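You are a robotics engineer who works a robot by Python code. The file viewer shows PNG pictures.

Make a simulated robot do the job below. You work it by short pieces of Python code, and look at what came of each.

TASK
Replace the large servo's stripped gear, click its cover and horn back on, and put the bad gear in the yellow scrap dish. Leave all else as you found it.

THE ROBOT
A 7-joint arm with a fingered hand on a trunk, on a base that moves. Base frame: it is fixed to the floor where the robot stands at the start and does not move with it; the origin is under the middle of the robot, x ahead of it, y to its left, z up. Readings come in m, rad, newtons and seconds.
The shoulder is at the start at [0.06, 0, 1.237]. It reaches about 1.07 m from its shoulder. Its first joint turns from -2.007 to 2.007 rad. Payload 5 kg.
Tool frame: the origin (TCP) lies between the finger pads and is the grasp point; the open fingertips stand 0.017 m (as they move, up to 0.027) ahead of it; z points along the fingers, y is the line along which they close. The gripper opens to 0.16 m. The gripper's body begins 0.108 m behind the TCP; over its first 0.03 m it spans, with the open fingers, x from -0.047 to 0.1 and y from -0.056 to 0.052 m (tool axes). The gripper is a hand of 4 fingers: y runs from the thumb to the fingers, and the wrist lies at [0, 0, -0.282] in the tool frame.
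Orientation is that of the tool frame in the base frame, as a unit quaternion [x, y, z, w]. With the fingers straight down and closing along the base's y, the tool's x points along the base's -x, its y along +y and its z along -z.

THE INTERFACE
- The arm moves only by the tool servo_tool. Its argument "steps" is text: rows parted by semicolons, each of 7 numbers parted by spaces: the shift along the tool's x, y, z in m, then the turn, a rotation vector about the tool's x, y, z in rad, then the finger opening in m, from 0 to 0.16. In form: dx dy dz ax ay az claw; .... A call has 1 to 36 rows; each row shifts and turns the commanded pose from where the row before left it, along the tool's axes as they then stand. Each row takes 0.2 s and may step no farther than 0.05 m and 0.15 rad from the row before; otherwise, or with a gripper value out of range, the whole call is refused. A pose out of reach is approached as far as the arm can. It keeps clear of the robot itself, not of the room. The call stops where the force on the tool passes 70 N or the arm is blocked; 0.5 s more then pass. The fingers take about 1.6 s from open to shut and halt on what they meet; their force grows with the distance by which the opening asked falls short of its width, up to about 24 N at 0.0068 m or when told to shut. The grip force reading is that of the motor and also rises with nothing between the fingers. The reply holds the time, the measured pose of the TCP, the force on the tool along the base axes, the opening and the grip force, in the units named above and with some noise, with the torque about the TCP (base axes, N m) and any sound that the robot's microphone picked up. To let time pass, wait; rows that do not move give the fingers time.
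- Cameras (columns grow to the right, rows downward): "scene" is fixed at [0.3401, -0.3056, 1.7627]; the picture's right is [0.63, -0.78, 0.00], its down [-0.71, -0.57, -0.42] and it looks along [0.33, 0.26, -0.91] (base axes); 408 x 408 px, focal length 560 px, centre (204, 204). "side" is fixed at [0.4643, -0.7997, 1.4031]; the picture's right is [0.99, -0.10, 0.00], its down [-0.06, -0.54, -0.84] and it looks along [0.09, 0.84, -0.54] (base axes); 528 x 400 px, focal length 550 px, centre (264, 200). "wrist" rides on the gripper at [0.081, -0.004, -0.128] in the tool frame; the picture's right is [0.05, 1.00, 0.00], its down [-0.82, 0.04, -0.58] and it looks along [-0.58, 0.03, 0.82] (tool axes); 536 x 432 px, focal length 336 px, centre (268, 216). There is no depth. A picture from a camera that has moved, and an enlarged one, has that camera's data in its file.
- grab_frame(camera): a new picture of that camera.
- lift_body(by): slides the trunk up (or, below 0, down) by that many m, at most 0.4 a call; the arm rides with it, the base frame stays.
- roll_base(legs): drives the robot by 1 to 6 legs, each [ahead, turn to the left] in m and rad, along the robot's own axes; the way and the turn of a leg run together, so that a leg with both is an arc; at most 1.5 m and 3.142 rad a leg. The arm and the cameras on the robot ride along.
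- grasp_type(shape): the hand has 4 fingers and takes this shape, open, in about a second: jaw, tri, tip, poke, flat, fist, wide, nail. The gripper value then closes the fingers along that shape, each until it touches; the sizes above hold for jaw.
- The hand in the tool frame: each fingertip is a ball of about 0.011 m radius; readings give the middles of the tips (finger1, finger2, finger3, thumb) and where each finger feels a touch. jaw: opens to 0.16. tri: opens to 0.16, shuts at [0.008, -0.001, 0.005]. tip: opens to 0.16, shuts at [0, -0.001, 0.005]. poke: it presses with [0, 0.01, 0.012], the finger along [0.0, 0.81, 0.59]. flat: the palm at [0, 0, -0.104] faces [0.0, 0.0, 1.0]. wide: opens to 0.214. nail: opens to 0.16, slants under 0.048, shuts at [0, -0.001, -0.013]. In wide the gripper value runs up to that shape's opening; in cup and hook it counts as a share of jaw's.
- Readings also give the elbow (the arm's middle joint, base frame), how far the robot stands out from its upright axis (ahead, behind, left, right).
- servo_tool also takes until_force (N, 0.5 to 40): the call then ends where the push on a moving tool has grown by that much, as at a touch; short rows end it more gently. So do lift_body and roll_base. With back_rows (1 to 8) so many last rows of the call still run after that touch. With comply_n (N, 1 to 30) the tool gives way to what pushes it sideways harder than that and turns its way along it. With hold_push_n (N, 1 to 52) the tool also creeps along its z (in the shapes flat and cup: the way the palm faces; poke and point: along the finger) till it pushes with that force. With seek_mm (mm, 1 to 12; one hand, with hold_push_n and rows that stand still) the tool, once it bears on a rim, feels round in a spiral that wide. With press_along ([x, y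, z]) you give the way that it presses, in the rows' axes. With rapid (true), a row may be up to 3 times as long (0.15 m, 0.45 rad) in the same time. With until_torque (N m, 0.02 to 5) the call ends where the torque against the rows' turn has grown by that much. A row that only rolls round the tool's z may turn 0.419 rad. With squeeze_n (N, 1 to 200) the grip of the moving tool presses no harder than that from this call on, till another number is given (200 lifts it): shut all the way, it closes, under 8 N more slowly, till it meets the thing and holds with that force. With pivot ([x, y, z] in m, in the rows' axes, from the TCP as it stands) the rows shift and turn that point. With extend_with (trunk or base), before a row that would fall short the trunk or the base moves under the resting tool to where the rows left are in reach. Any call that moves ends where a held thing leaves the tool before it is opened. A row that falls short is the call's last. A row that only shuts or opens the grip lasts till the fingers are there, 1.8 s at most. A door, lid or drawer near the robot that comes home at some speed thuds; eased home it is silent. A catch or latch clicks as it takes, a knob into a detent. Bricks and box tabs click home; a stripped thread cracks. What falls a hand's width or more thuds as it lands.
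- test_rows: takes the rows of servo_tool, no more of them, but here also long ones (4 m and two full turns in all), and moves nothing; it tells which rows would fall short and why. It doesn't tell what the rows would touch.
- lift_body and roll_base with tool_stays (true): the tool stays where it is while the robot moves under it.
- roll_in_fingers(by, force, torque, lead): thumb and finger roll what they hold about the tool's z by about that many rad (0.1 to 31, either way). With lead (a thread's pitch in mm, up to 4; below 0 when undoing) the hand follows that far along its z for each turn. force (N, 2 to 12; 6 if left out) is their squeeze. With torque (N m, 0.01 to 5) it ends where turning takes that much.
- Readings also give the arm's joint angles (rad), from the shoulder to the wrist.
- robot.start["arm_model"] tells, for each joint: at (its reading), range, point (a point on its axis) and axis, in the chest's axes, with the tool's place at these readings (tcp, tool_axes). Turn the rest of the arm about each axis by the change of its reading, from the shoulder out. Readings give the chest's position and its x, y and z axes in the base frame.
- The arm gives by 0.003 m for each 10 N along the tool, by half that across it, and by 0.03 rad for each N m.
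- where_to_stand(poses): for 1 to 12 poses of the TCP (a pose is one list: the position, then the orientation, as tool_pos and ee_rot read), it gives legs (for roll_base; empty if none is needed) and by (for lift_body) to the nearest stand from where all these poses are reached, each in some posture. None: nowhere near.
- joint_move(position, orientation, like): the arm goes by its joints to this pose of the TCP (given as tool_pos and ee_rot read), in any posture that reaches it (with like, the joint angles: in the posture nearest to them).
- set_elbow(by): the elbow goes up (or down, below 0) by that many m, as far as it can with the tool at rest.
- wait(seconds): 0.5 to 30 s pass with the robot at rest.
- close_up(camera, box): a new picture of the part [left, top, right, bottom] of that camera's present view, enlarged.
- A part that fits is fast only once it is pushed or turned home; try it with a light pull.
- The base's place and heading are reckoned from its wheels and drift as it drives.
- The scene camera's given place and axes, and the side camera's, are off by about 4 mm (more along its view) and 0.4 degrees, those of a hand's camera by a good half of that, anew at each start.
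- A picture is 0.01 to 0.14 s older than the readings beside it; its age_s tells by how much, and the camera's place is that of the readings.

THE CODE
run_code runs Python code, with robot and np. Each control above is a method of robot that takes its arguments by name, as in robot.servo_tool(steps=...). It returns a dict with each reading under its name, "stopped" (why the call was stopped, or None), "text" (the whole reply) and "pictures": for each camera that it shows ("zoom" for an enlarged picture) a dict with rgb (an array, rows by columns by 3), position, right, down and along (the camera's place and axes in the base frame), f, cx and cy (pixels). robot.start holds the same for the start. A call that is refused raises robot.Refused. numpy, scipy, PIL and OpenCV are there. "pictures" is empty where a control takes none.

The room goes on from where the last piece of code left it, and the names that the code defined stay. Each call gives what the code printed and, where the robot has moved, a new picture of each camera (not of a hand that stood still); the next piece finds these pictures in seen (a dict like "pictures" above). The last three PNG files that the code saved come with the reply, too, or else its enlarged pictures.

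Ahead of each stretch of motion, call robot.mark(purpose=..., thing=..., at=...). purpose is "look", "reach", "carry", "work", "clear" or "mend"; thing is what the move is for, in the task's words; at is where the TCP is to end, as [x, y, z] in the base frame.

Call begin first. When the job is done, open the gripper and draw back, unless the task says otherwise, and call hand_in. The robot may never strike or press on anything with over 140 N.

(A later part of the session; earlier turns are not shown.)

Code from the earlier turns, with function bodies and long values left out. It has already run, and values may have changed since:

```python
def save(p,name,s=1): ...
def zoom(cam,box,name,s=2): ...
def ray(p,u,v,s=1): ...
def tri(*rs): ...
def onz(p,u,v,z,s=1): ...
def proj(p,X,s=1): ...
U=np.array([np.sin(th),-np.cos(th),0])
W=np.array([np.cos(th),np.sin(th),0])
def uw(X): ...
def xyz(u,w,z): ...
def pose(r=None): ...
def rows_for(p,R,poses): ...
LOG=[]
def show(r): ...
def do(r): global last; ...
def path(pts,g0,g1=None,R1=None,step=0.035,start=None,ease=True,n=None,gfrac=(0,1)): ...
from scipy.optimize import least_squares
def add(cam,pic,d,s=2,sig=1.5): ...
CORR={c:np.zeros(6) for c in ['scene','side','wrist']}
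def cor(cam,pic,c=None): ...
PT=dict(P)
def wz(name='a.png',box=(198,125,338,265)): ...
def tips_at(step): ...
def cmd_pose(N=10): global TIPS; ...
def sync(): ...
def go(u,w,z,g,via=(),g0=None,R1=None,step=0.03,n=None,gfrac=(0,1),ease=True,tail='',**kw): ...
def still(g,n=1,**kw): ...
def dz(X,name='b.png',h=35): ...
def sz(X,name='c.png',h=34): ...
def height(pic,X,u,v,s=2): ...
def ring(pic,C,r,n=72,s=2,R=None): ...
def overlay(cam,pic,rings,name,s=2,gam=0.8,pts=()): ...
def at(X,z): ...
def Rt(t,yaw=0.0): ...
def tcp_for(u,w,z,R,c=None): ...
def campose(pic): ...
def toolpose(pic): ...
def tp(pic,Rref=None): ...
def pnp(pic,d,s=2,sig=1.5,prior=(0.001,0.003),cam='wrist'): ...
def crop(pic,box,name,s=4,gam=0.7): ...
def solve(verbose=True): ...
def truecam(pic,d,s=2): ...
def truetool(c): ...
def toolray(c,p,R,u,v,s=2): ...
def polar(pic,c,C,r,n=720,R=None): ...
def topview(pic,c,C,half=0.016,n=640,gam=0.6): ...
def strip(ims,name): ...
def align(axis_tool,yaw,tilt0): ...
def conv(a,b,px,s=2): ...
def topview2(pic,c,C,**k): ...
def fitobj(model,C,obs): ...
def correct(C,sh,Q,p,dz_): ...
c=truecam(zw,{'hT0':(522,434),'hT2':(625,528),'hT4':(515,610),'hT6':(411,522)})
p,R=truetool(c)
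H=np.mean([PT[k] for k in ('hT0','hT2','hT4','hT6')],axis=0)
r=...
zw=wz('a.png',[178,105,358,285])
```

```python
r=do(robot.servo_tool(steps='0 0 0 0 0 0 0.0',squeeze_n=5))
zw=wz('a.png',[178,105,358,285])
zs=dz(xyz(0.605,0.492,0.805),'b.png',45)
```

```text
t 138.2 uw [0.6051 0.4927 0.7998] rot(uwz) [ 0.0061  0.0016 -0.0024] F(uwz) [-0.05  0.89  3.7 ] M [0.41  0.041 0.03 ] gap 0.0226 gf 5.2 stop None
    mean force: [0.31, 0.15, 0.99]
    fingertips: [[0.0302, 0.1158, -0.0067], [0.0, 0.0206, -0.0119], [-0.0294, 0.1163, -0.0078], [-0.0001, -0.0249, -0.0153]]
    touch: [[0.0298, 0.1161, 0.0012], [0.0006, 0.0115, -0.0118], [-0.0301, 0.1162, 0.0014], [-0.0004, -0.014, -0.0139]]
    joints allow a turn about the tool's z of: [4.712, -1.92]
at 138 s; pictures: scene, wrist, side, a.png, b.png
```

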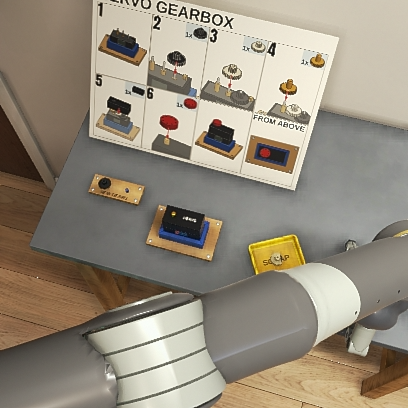

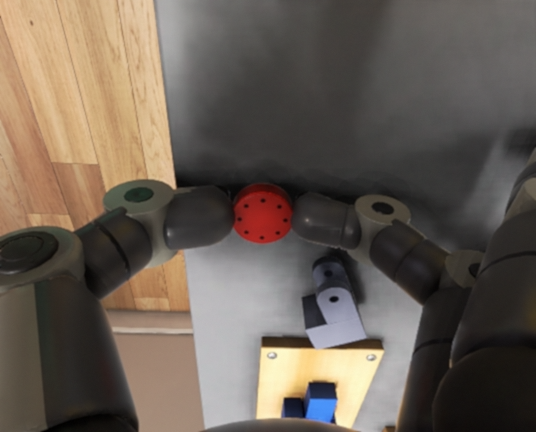

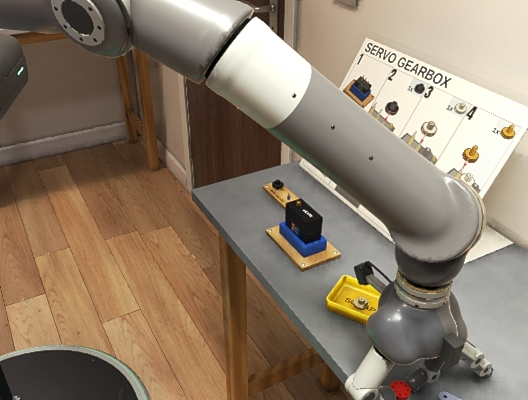

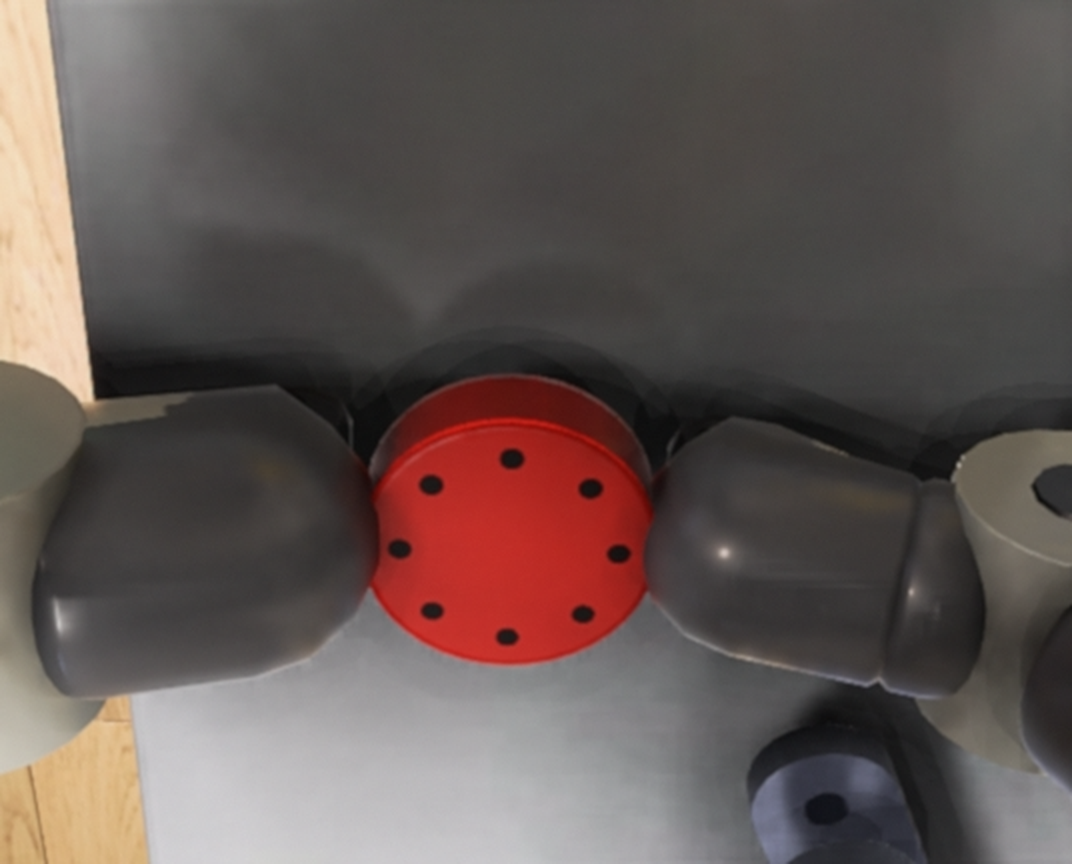

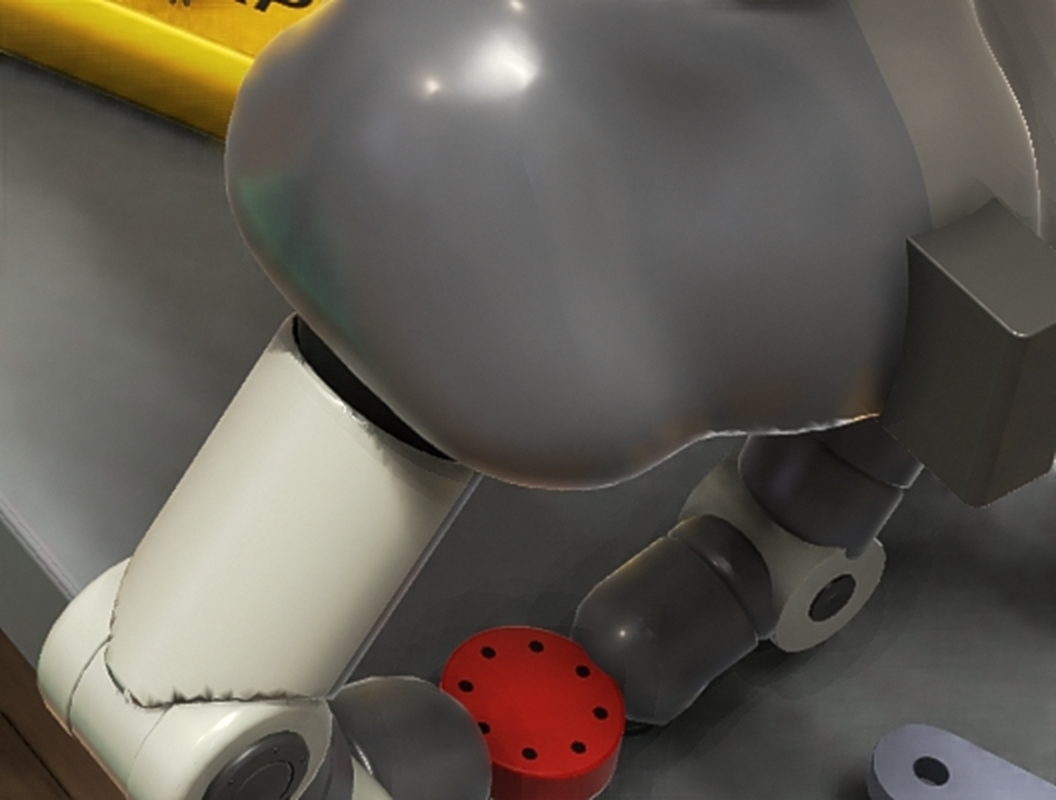

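```python
robot.mark(purpose='carry',thing='horn',at=[float(v) for v in xyz(0.2588,0.5540,0.877)])
r=go(0.606,0.4909,0.8226,0.0,n=4)
zw=wz('a.png',[178,105,358,285])
zs=dz(xyz(0.605,0.492,0.825),'b.png',45)
```

```text
t 139.4 uw [0.6054 0.4908 0.8226] rot(uwz) [ 0.0033  0.0022 -0.0008] F(uwz) [0.09 0.72 0.5 ] M [0.   0.   0.01] gap 0.0224 gf 4.9 stop None
    fingertips: [[0.0302, 0.1112, -0.0042], [0.0, 0.0206, -0.0119], [-0.0293, 0.1002, 0.002], [-0.0001, -0.0253, -0.0144]]
    touch: [-, [0.0001, 0.0118, -0.0116], -, [-0.0015, -0.0143, -0.0136]]
    joints allow a turn about the tool's z of: [4.712, -1.92]
at 139 s; pictures: scene, wrist, side, a.png, b.png
```

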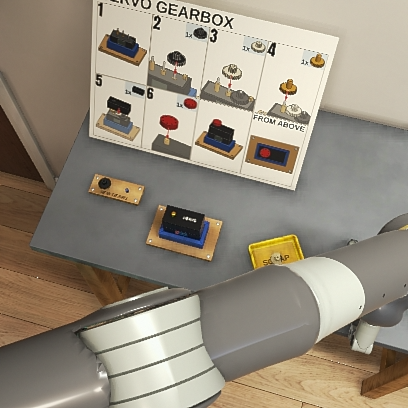

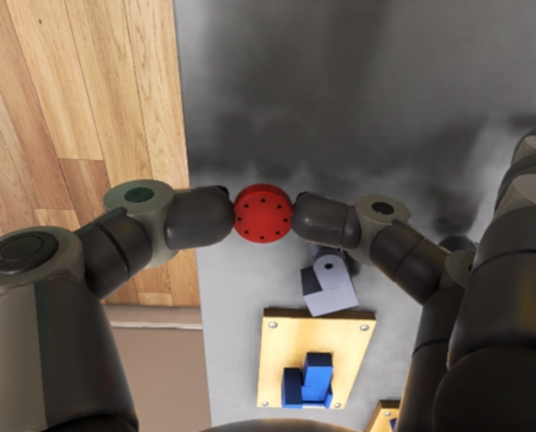

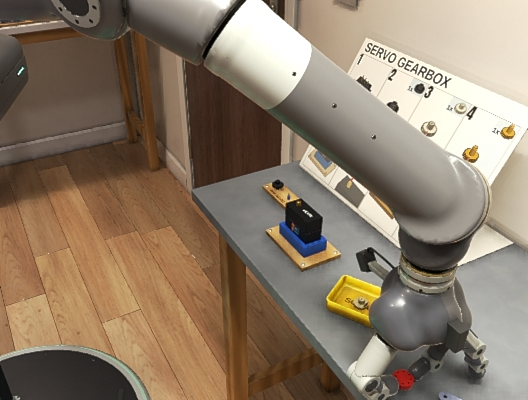

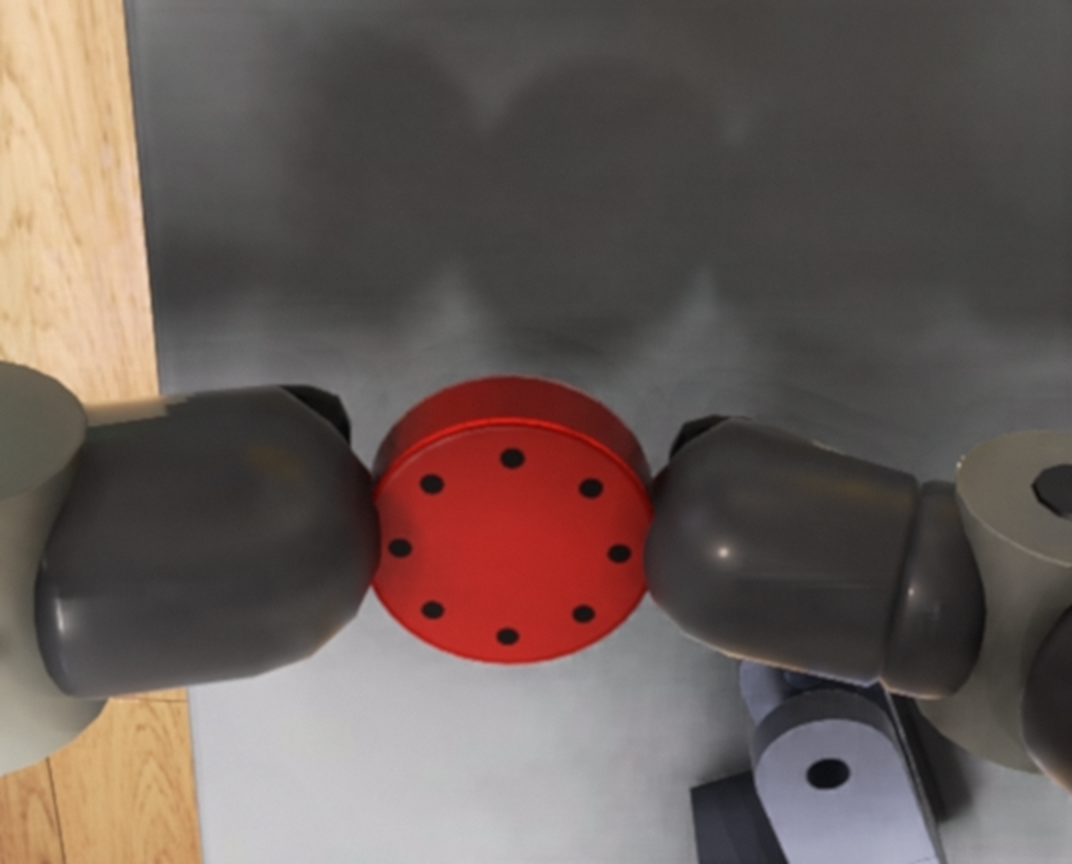

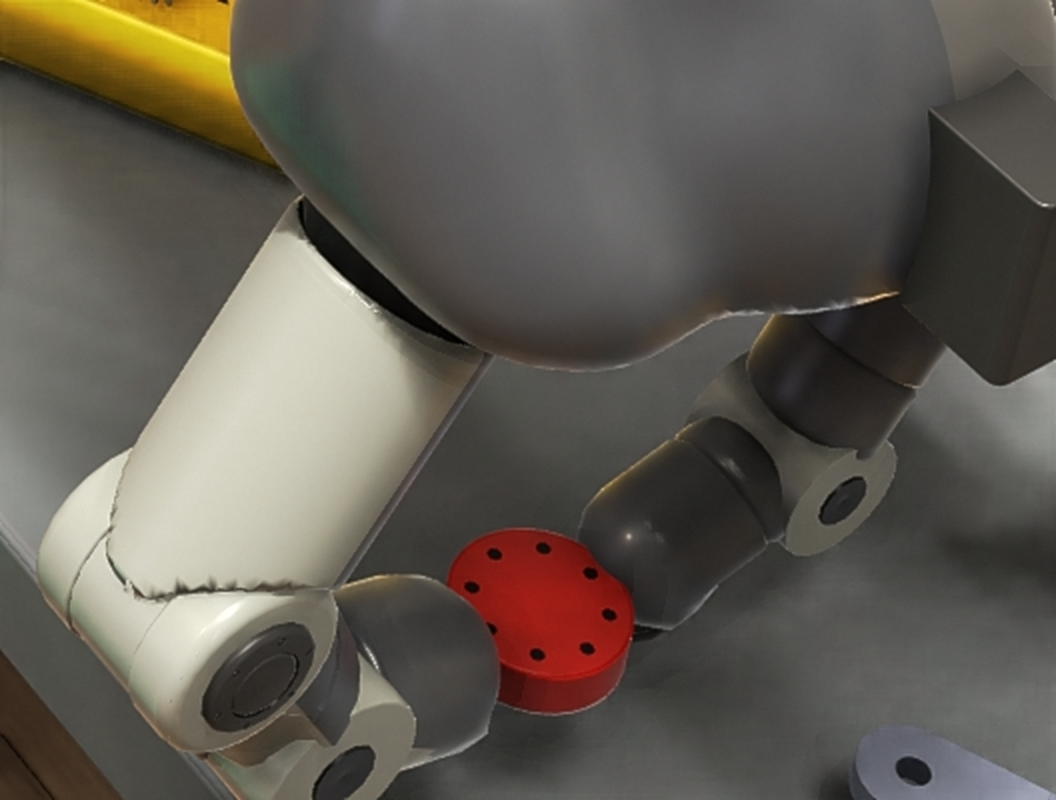

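```python
r=go(0.2590,0.5538,0.8915,0.0,via=[(0.575,0.497,0.872),(0.36,0.545,0.912),(0.2590,0.5538,0.910)],step=0.024)
zw=wz('a.png',[178,105,358,285])
zp=wz('c.png',[180,20,350,190])
zs=dz(xyz(0.259,0.552,0.89),'b.png',35)
```

```text
t 143.2 uw [0.2591 0.5524 0.8907] rot(uwz) [ 0.      0.     -0.0008] F(uwz) [0.26 0.1  0.1 ] M [0.026 0.01  0.   ] gap 0.0224 gf 4.8 stop None
    fingertips: [[0.0302, 0.1112, -0.0042], [0.0, 0.0206, -0.0119], [-0.0302, 0.1012, 0.002], [-0.0001, -0.0253, -0.0144]]
    touch: [-, [0.0, 0.0112, -0.0124], -, [-0.0013, -0.0142, -0.0145]]
    joints allow a turn about the tool's z of: [4.887, -2.967]
at 143 s; pictures: scene, wrist, side, a.png, c.png, b.png
```

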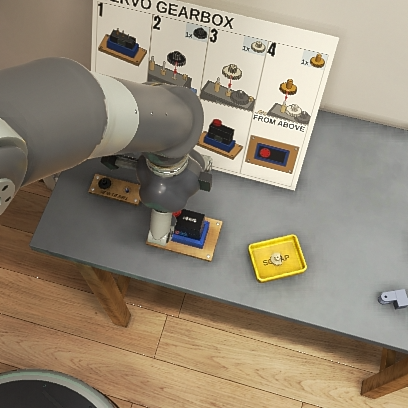

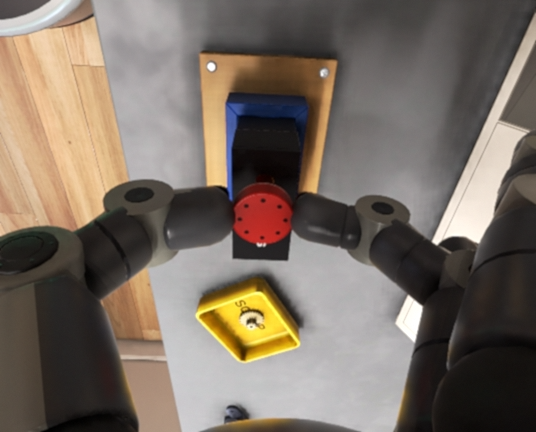

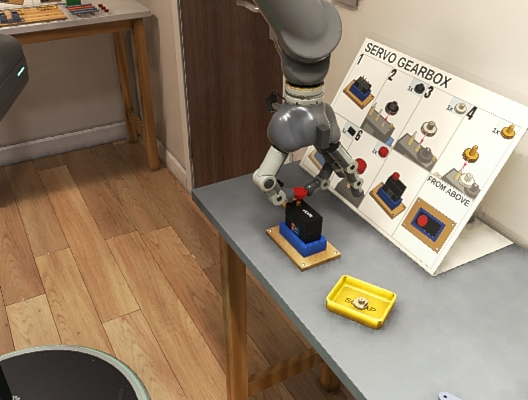

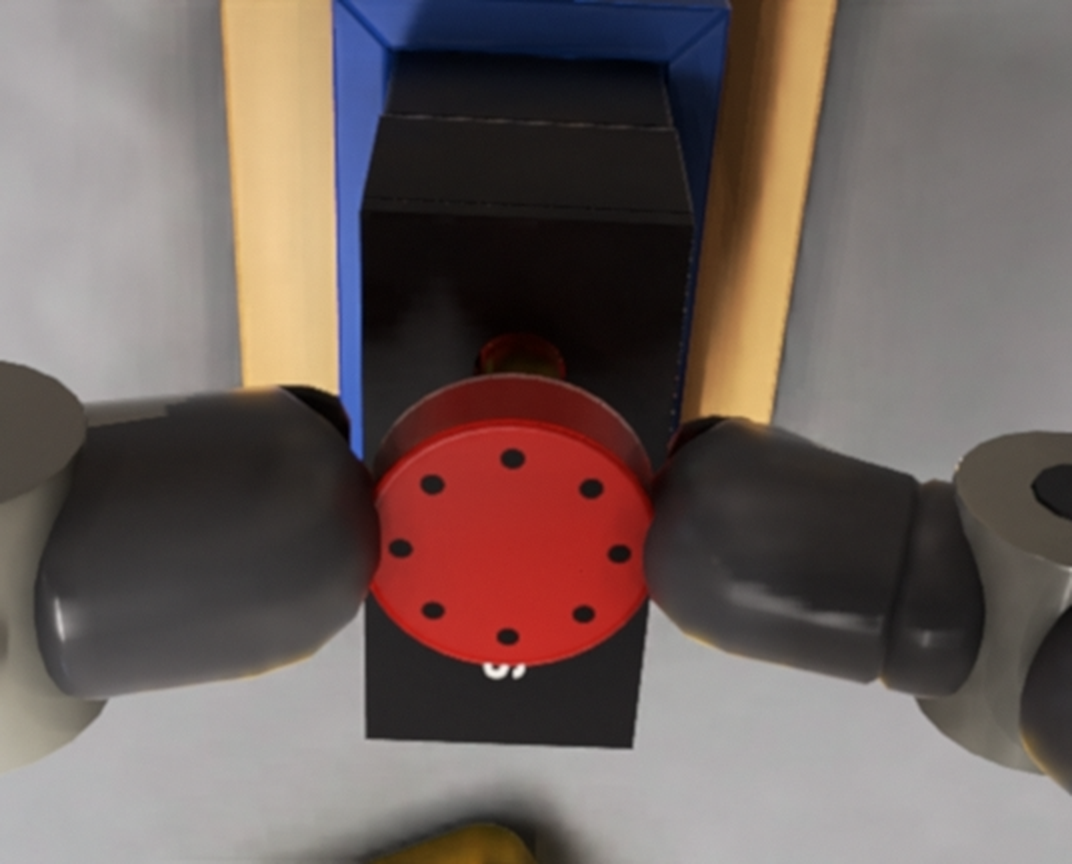

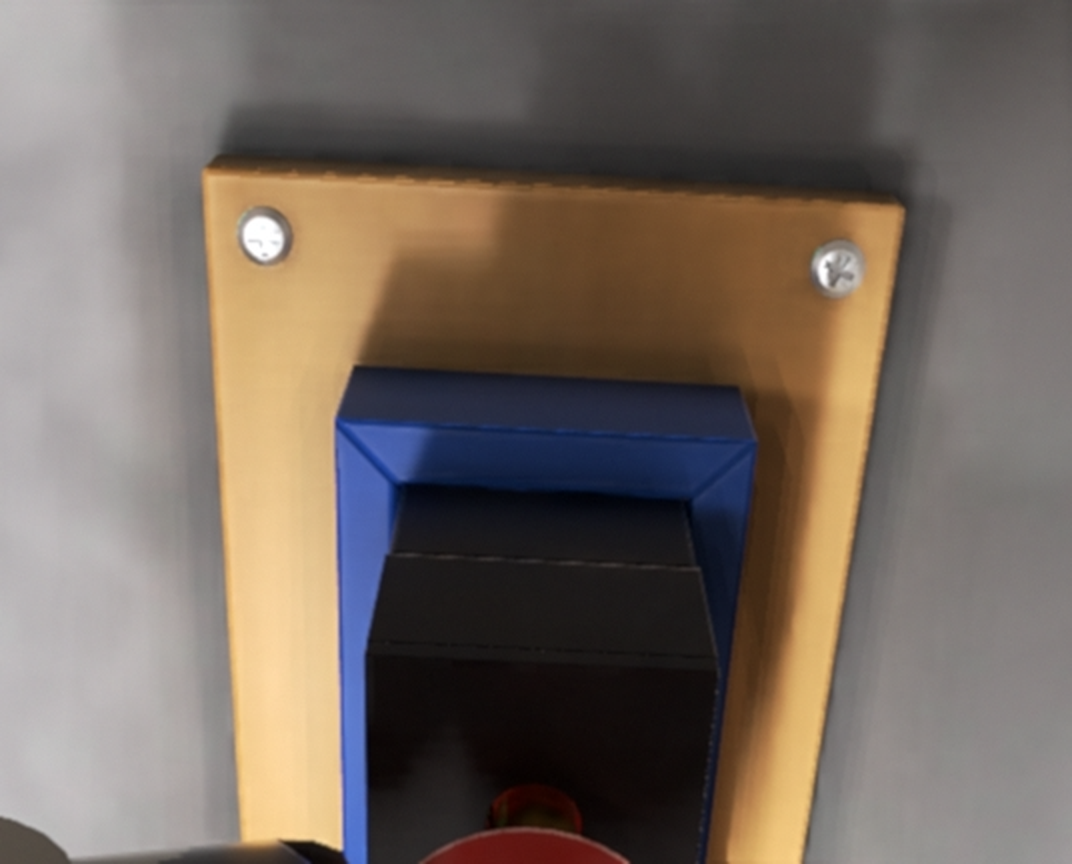

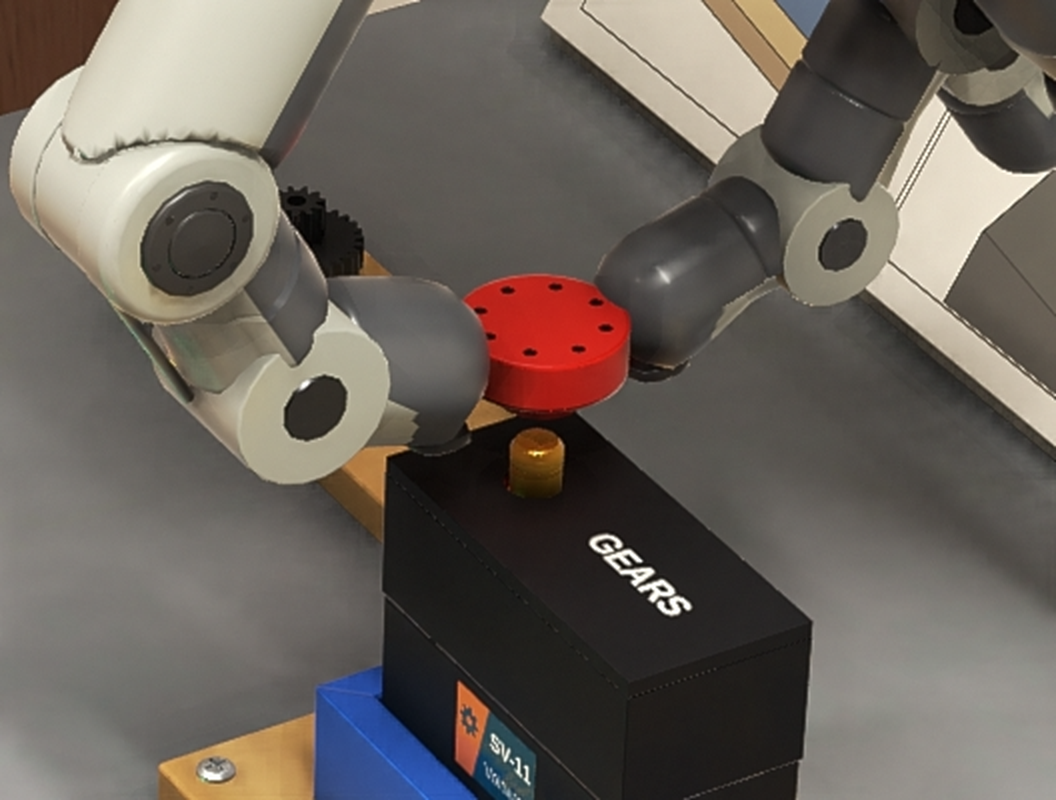

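```python
def joint_cam(items):
    # one camera correction from several zooms of the same standing pose, expressed through the first picture's pose
    base=items[0][0]
    def same(p):
        q=dict(p); q.update({k:base[k] for k in ('position','right','down','along')}); return q
    def f(x):
        return np.r_[np.concatenate([(proj(cor('wrist',same(p),CORR['wrist']+x),PT[k],2)-v)/1.5 for p,d in items for k,v in d.items()]),x[:3]/0.001,x[3:]/0.003]
    r=least_squares(f,np.zeros(6),x_scale=0.001); print(np.round(r.x,4),np.round(r.fun[:-6]*1.5,1))
    return cor('wrist',base,CORR['wrist']+r.x)
cw=joint_cam([(zw,{'covFL':(362,211),'covBL':(692,223),'covFR':(366,738),'covBR':(633,748)}),(zp,{'screwFL':(264,237),'screwBL':(838,270),'blueFL':(337,420)})])
p,R=truetool(cw)
cs=cor('side',zs)
for k in ('shaft','covFL','covFR','covBR','screwFL'): print(k,proj(cs,PT[k],2).round(1))
C=xyz(0.2588,0.5523,0.8915)
model={i:C+0.0095*(-U*np.cos(i*np.pi/4)+W*np.sin(i*np.pi/4)) for i in range(8)}
hw={0:(512,458),1:(591,488),2:(619,553),3:(583,614),4:(507,636),5:(432,610),6:(400,548),7:(432,484)}
hs={0:(507,290),1:(556,287),2:(596,302),3:(605,328),4:(578,349),5:(530,352),6:(490,337),7:(480,311)}
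sh,Q=fitobj(model,C,[(cw,hw),(cs,hs)])
sh1,Q1=fitobj(model,C,[(cw,hw)])
sh2,Q2=fitobj(model,C,[(cs,hs)])
print('in tool',R.inv().apply(C+sh-p))
```

```text
[-0.0005  0.0007  0.0006  0.0005  0.0003  0.0001] [-1.6 -0.2  1.9  1.  -0.1 -0.8 -0.8 -0.3  1.2  0.6 -0.5 -1.7 -0.4  1.3]
true tool [0.2597 0.5527 0.8906] rot [ 0.0012  0.0007 -0.003 ] | cmd [0.259  0.5538 0.8915] [0. 0. 0.]
shaft [535.4 440. ]
covFL [387.1 458.4]
covFR [629.  683.4]
covBR [812.5 622.4]
screwFL [216.1 768.8]
shift [ 0.0011 -0.0004  0.0141] rot [ 0.0001 -0.002   0.0185] maxres 1.3
shift [ 0.0011 -0.0005  0.014 ] rot [-0.004  -0.0019  0.0169] maxres 0.4
shift [-0.0027  0.0021  0.0113] rot [ 0.0048 -0.0009  0.019 ] maxres 0.7
in tool [-0.0002 -0.0009 -0.015 ]
at 143 s; pictures: none, as the robot has not moved
```

```python
r=go(0.2580,0.5542,0.8845,0.0,n=3)
zw=wz('a.png',[178,105,358,285])
zp=wz('c.png',[180,20,350,190])
zs=dz(xyz(0.259,0.552,0.89),'b.png',35)
```

```text
t 144.3 uw [0.2576 0.5559 0.884 ] rot(uwz) [ 0.0017  0.0011 -0.0008] F(uwz) [ 0.59  0.62 -0.1 ] M [-0.028  0.012  0.01 ] gap 0.0224 gf 4.8 stop None
    fingertips: [[0.0302, 0.1112, -0.0042], [0.0, 0.0206, -0.0119], [-0.0302, 0.1012, 0.002], [-0.0001, -0.0253, -0.0144]]
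    touch: [-, [-0.0001, 0.0125, -0.0118], -, [-0.0002, -0.0137, -0.0136]]
    joints allow a turn about the tool's z of: [4.887, -2.967]
at 144 s; pictures: scene, wrist, side, a.png, c.png, b.png
```

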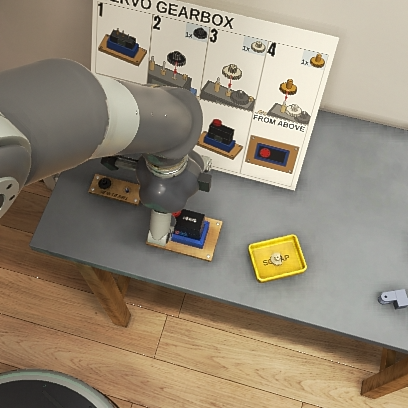

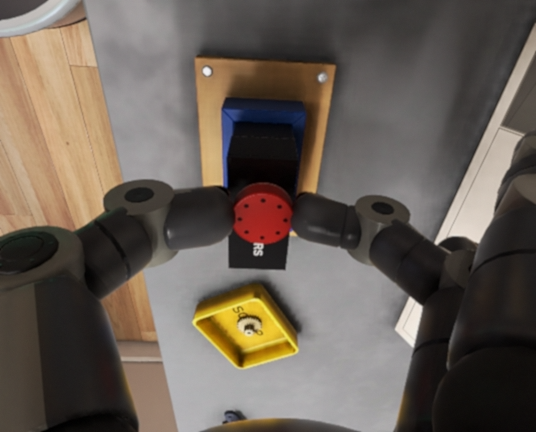

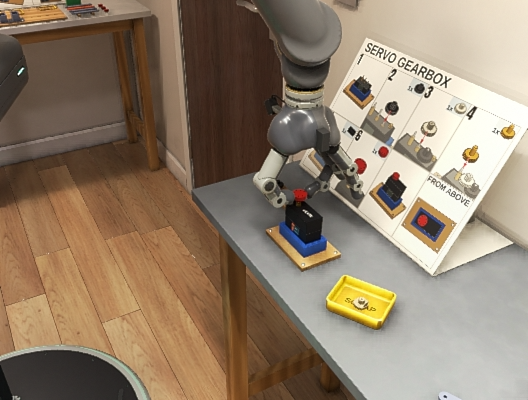

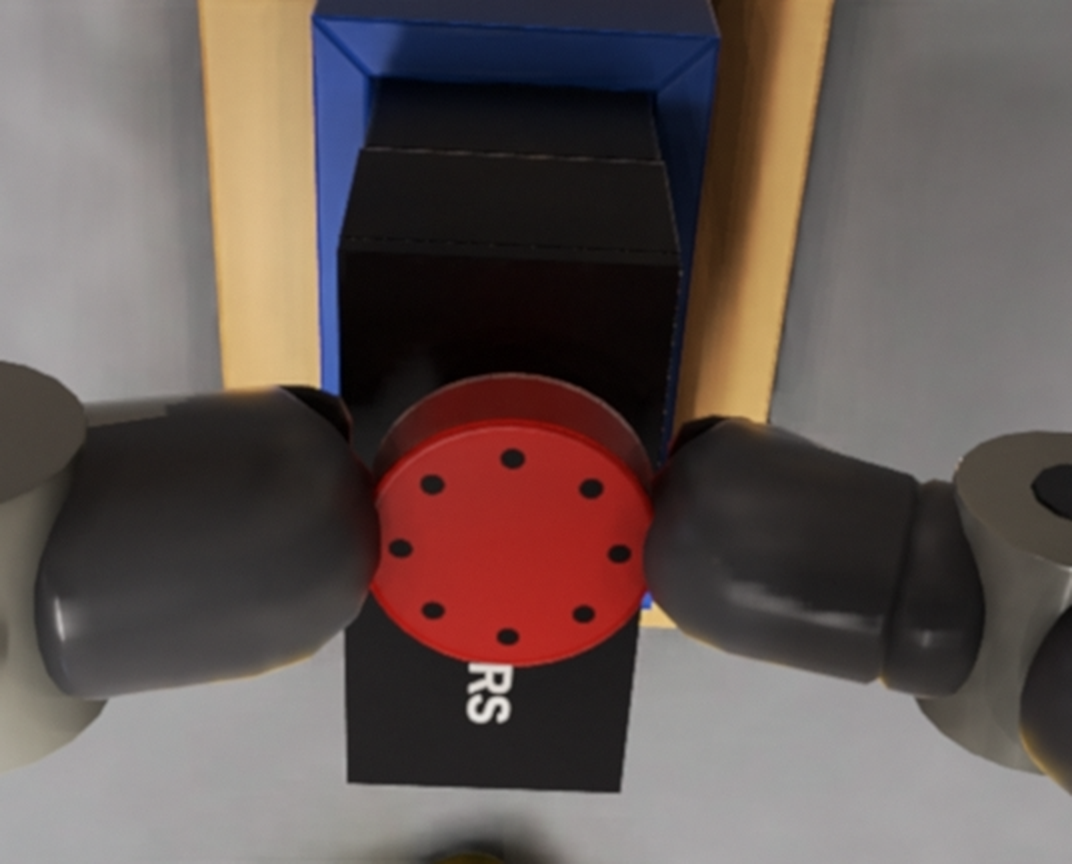

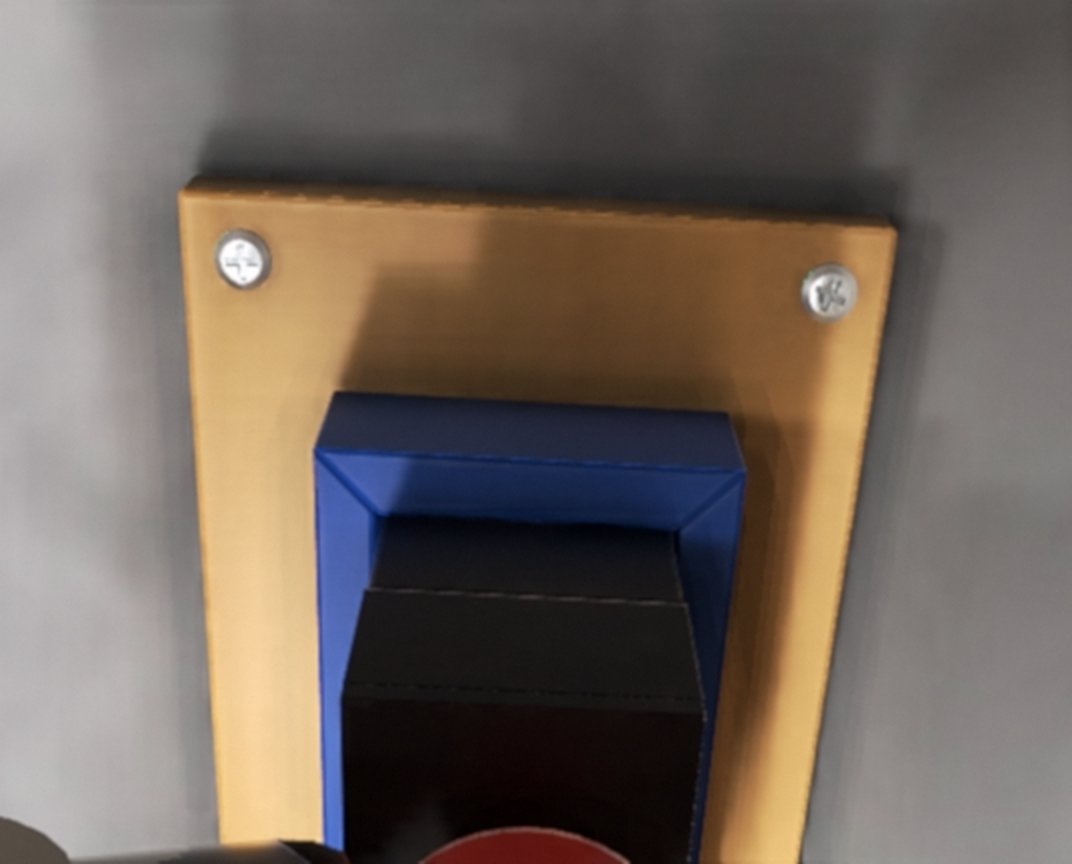

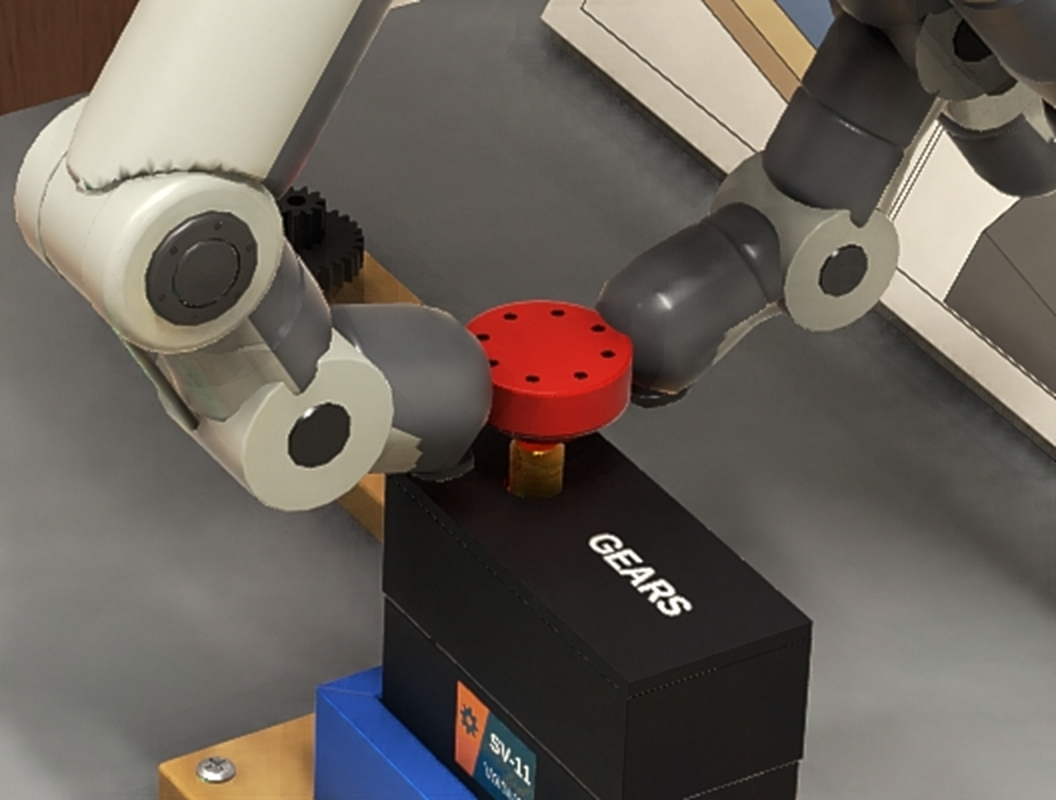

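```python
cw=joint_cam([(zw,{'covFL':(339,250),'covBL':(679,265),'covFR':(347,782),'covBR':(620,792)}),(zp,{'screwFL':(242,260),'screwBL':(829,293),'blueFL':(315,450)})])
p,R=truetool(cw)
cs=cor('side',zs)
hs={0:(510,316),1:(558,313),2:(598,328),3:(607,354),4:(580,375),5:(532,379),6:(493,363),7:(483,337)}
sh,Q=fitobj(model,C,[(cw,hw),(cs,hs)])
sh1,Q1=fitobj(model,C,[(cw,hw)])
print('in tool',R.inv().apply(C+sh-p))
```

```text
[ 0.0007  0.0003  0.0001  0.0007  0.0019 -0.0008] [-1.7  1.1  1.8 -0.4 -0.  -0.6 -0.4 -0.2  0.7  0.5 -0.4 -0.7  0.1  0.2]
true tool [0.2583 0.5543 0.8844] rot [ 0.0031 -0.0002 -0.0017] | cmd [0.258  0.5542 0.8845] [0. 0. 0.]
shift [-0.0005  0.0011  0.0082] rot [0.0014 0.001  0.0193] maxres 2.1
shift [-0.0002  0.0011  0.0077] rot [-0.0022 -0.0029  0.0182] maxres 0.4
in tool [ 0.     -0.0008 -0.0153]
at 144 s; pictures: none, as the robot has not moved
```

```python
r=go(0.2583,0.5533,0.8828,0.0,n=2,tail='; 0 0 0 0 0 0 0')
zw=wz('a.png',[178,105,358,285])
zp=wz('c.png',[180,20,350,190])
zs=dz(xyz(0.259,0.552,0.89),'b.png',35)
```

```text
t 145.0 uw [0.2579 0.5526 0.8823] rot(uwz) [ 0.0017  0.0011 -0.0008] F(uwz) [ 0.51 -0.33 -0.4 ] M [ 0.005 -0.013  0.02 ] gap 0.0224 gf 4.9 stop None
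    fingertips: [[0.0302, 0.1112, -0.0042], [0.0, 0.0206, -0.0119], [-0.0302, 0.1012, 0.002], [-0.0001, -0.0253, -0.0144]]
    touch: [-, [-0.0001, 0.0122, -0.0117], -, [-0.0006, -0.0137, -0.013]]
    joints allow a turn about the tool's z of: [4.712, -2.967]
at 145 s; pictures: scene, wrist, side, a.png, c.png, b.png
```

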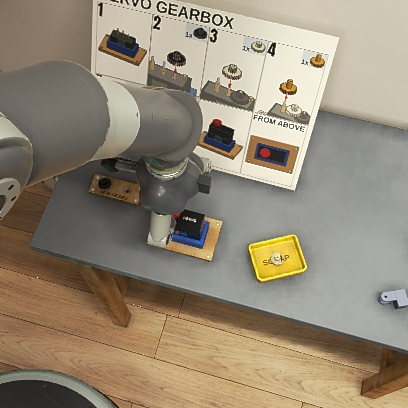

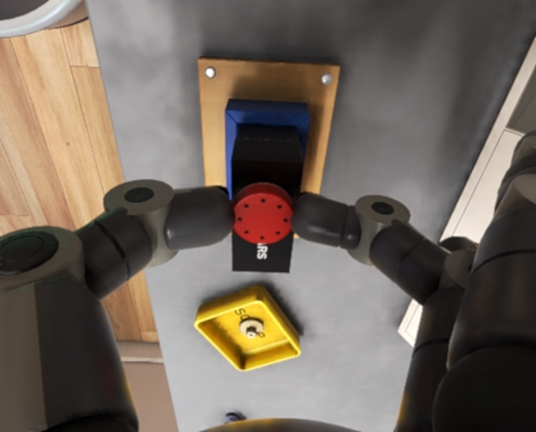

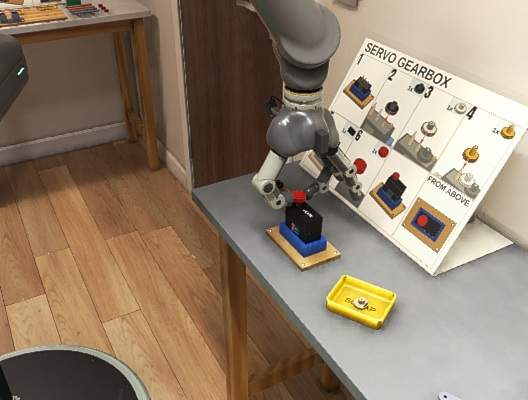

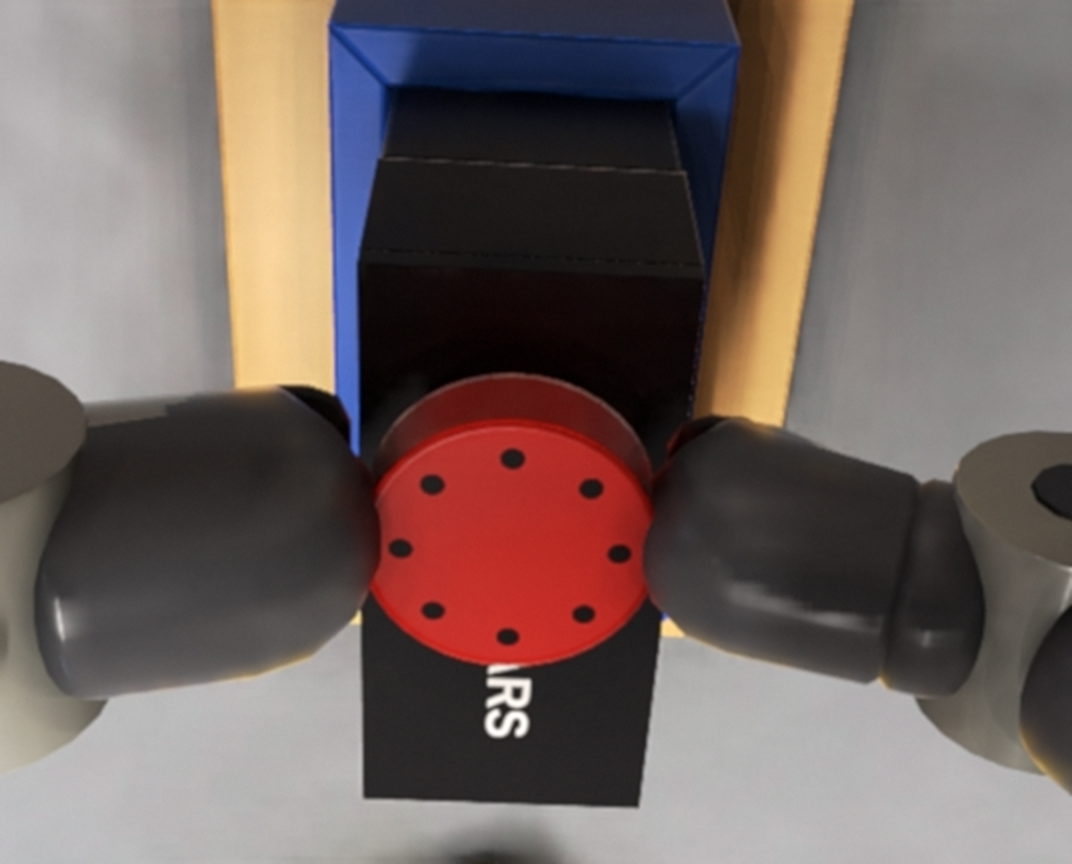

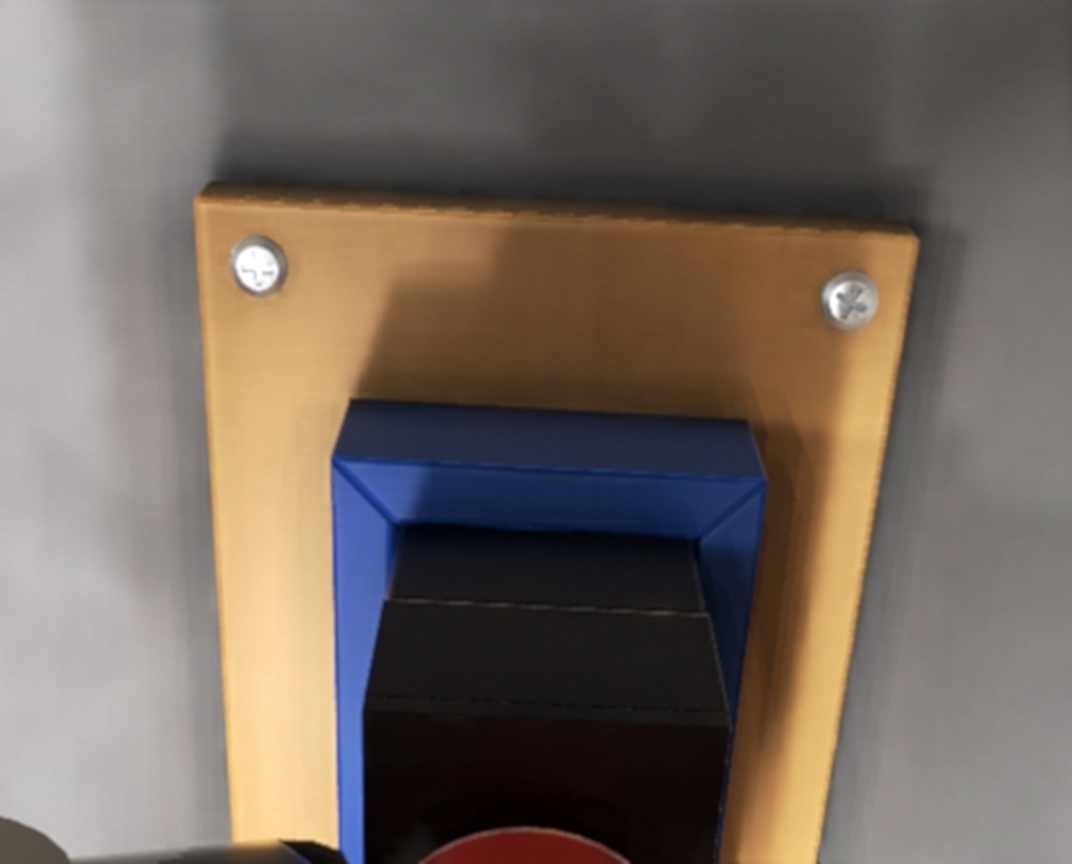

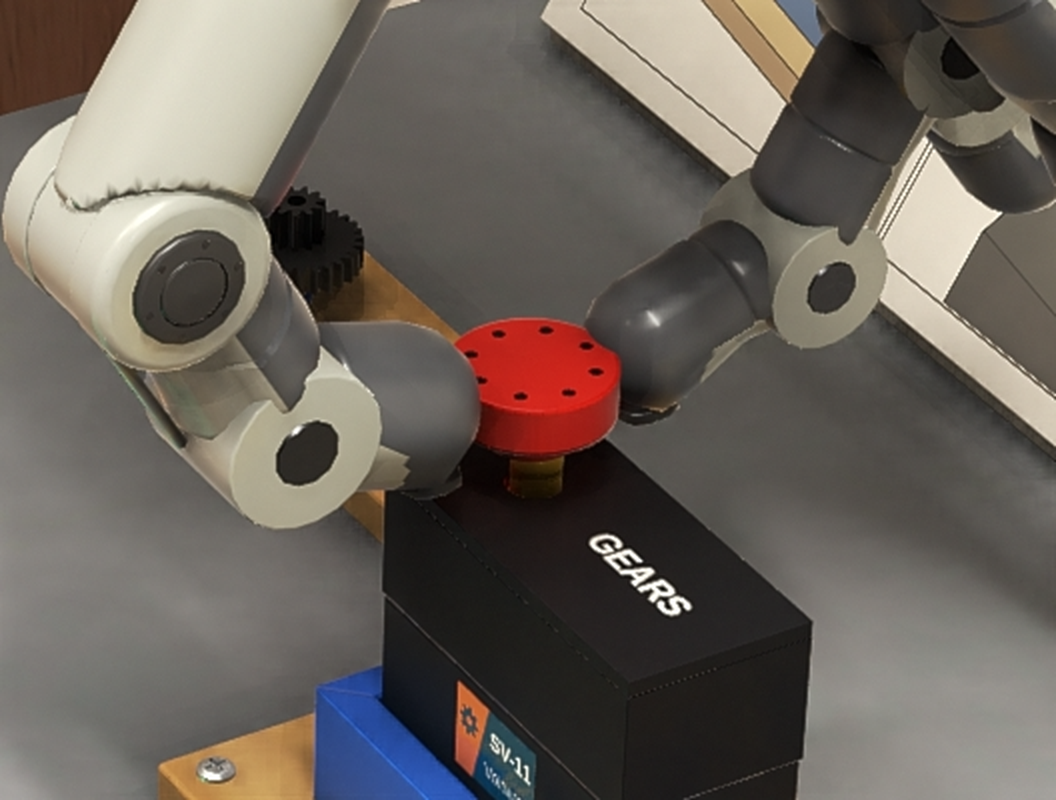

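```python
cw=joint_cam([(zw,{'covFL':(359,263),'covBL':(704,277),'covFR':(363,797),'covBR':(639,807)}),(zp,{'screwFL':(258,266),'screwBL':(850,300),'blueFL':(332,458)})])
p,R=truetool(cw)
cs=cor('side',zs)
hs={0:(498,334),1:(546,330),2:(586,346),3:(596,372),4:(568,393),5:(520,396),6:(481,380),7:(471,354)}
sh,Q=fitobj(model,C,[(cw,hw),(cs,hs)])
sh1,Q1=fitobj(model,C,[(cw,hw)])
print('in tool',R.inv().apply(C+sh-p))
for l in LOG[-4:]: print(l['joint angles'],l['chest position'])
```

```text
[ 0.0003 -0.0003  0.0005  0.0007  0.001  -0.    ] [-1.1  0.3  1.5 -0.1 -0.1 -0.5 -0.8 -0.1  0.5  0.7 -0.4 -1.   0.4  0.5]
true tool [0.2583 0.5522 0.882 ] rot [ 0.0039  0.0007 -0.001 ] | cmd [0.2583 0.5533 0.8828] [0. 0. 0.]
shift [-0.0004 -0.0009  0.0057] rot [-0.0029  0.001   0.0187] maxres 2.3
shift [-0.0002 -0.001   0.0054] rot [-0.0013 -0.002   0.0189] maxres 0.4
in tool [-0.0001 -0.0008 -0.0152]
[0.646, 1.321, 0.284, 0.885, -0.644, 1.14, -1.096] [0.0014, 0.0003, 1.2363]
[0.262, 0.813, 0.291, 1.772, -0.555, 0.709, -0.339] [0.0015, 0.0004, 1.2359]
[0.257, 0.827, 0.286, 1.766, -0.555, 0.696, -0.332] [0.0013, 0.0005, 1.2359]
[0.257, 0.829, 0.284, 1.773, -0.555, 0.689, -0.328] [0.0014, 0.0005, 1.2359]
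at 145 s; pictures: none, as the robot has not moved
```

```python
r=go(0.2585,0.5536,0.8780,0.0,via=[(0.2585,0.5536,0.8822)],n=8,ease=False,until_force=2.5)
print([l for l in r['text'].split('\n') if 'sound' in l or 'hear' in l])
zw=wz('a.png',[178,105,358,285])
zp=wz('c.png',[180,20,350,190])
zs=dz(xyz(0.259,0.552,0.89),'b.png',35)
```

```text
t 146.8 uw [0.2592 0.5539 0.8797] rot(uwz) [ 0.0017  0.0011 -0.0008] F(uwz) [-0.18  0.08 -0.1 ] M [-0.007 -0.041 -0.02 ] gap 0.0224 gf 5.1 stop None
    fingertips: [[0.0302, 0.1112, -0.0042], [0.0, 0.0206, -0.0119], [-0.0302, 0.1012, 0.002], [-0.0001, -0.0253, -0.0144]]
    touch: [-, [-0.0007, 0.0122, -0.0118], -, [-0.0003, -0.0141, -0.0143]]
    joints allow a turn about the tool's z of: [4.712, -2.967]
[]
at 147 s; pictures: scene, wrist, side, a.png, c.png, b.png
```

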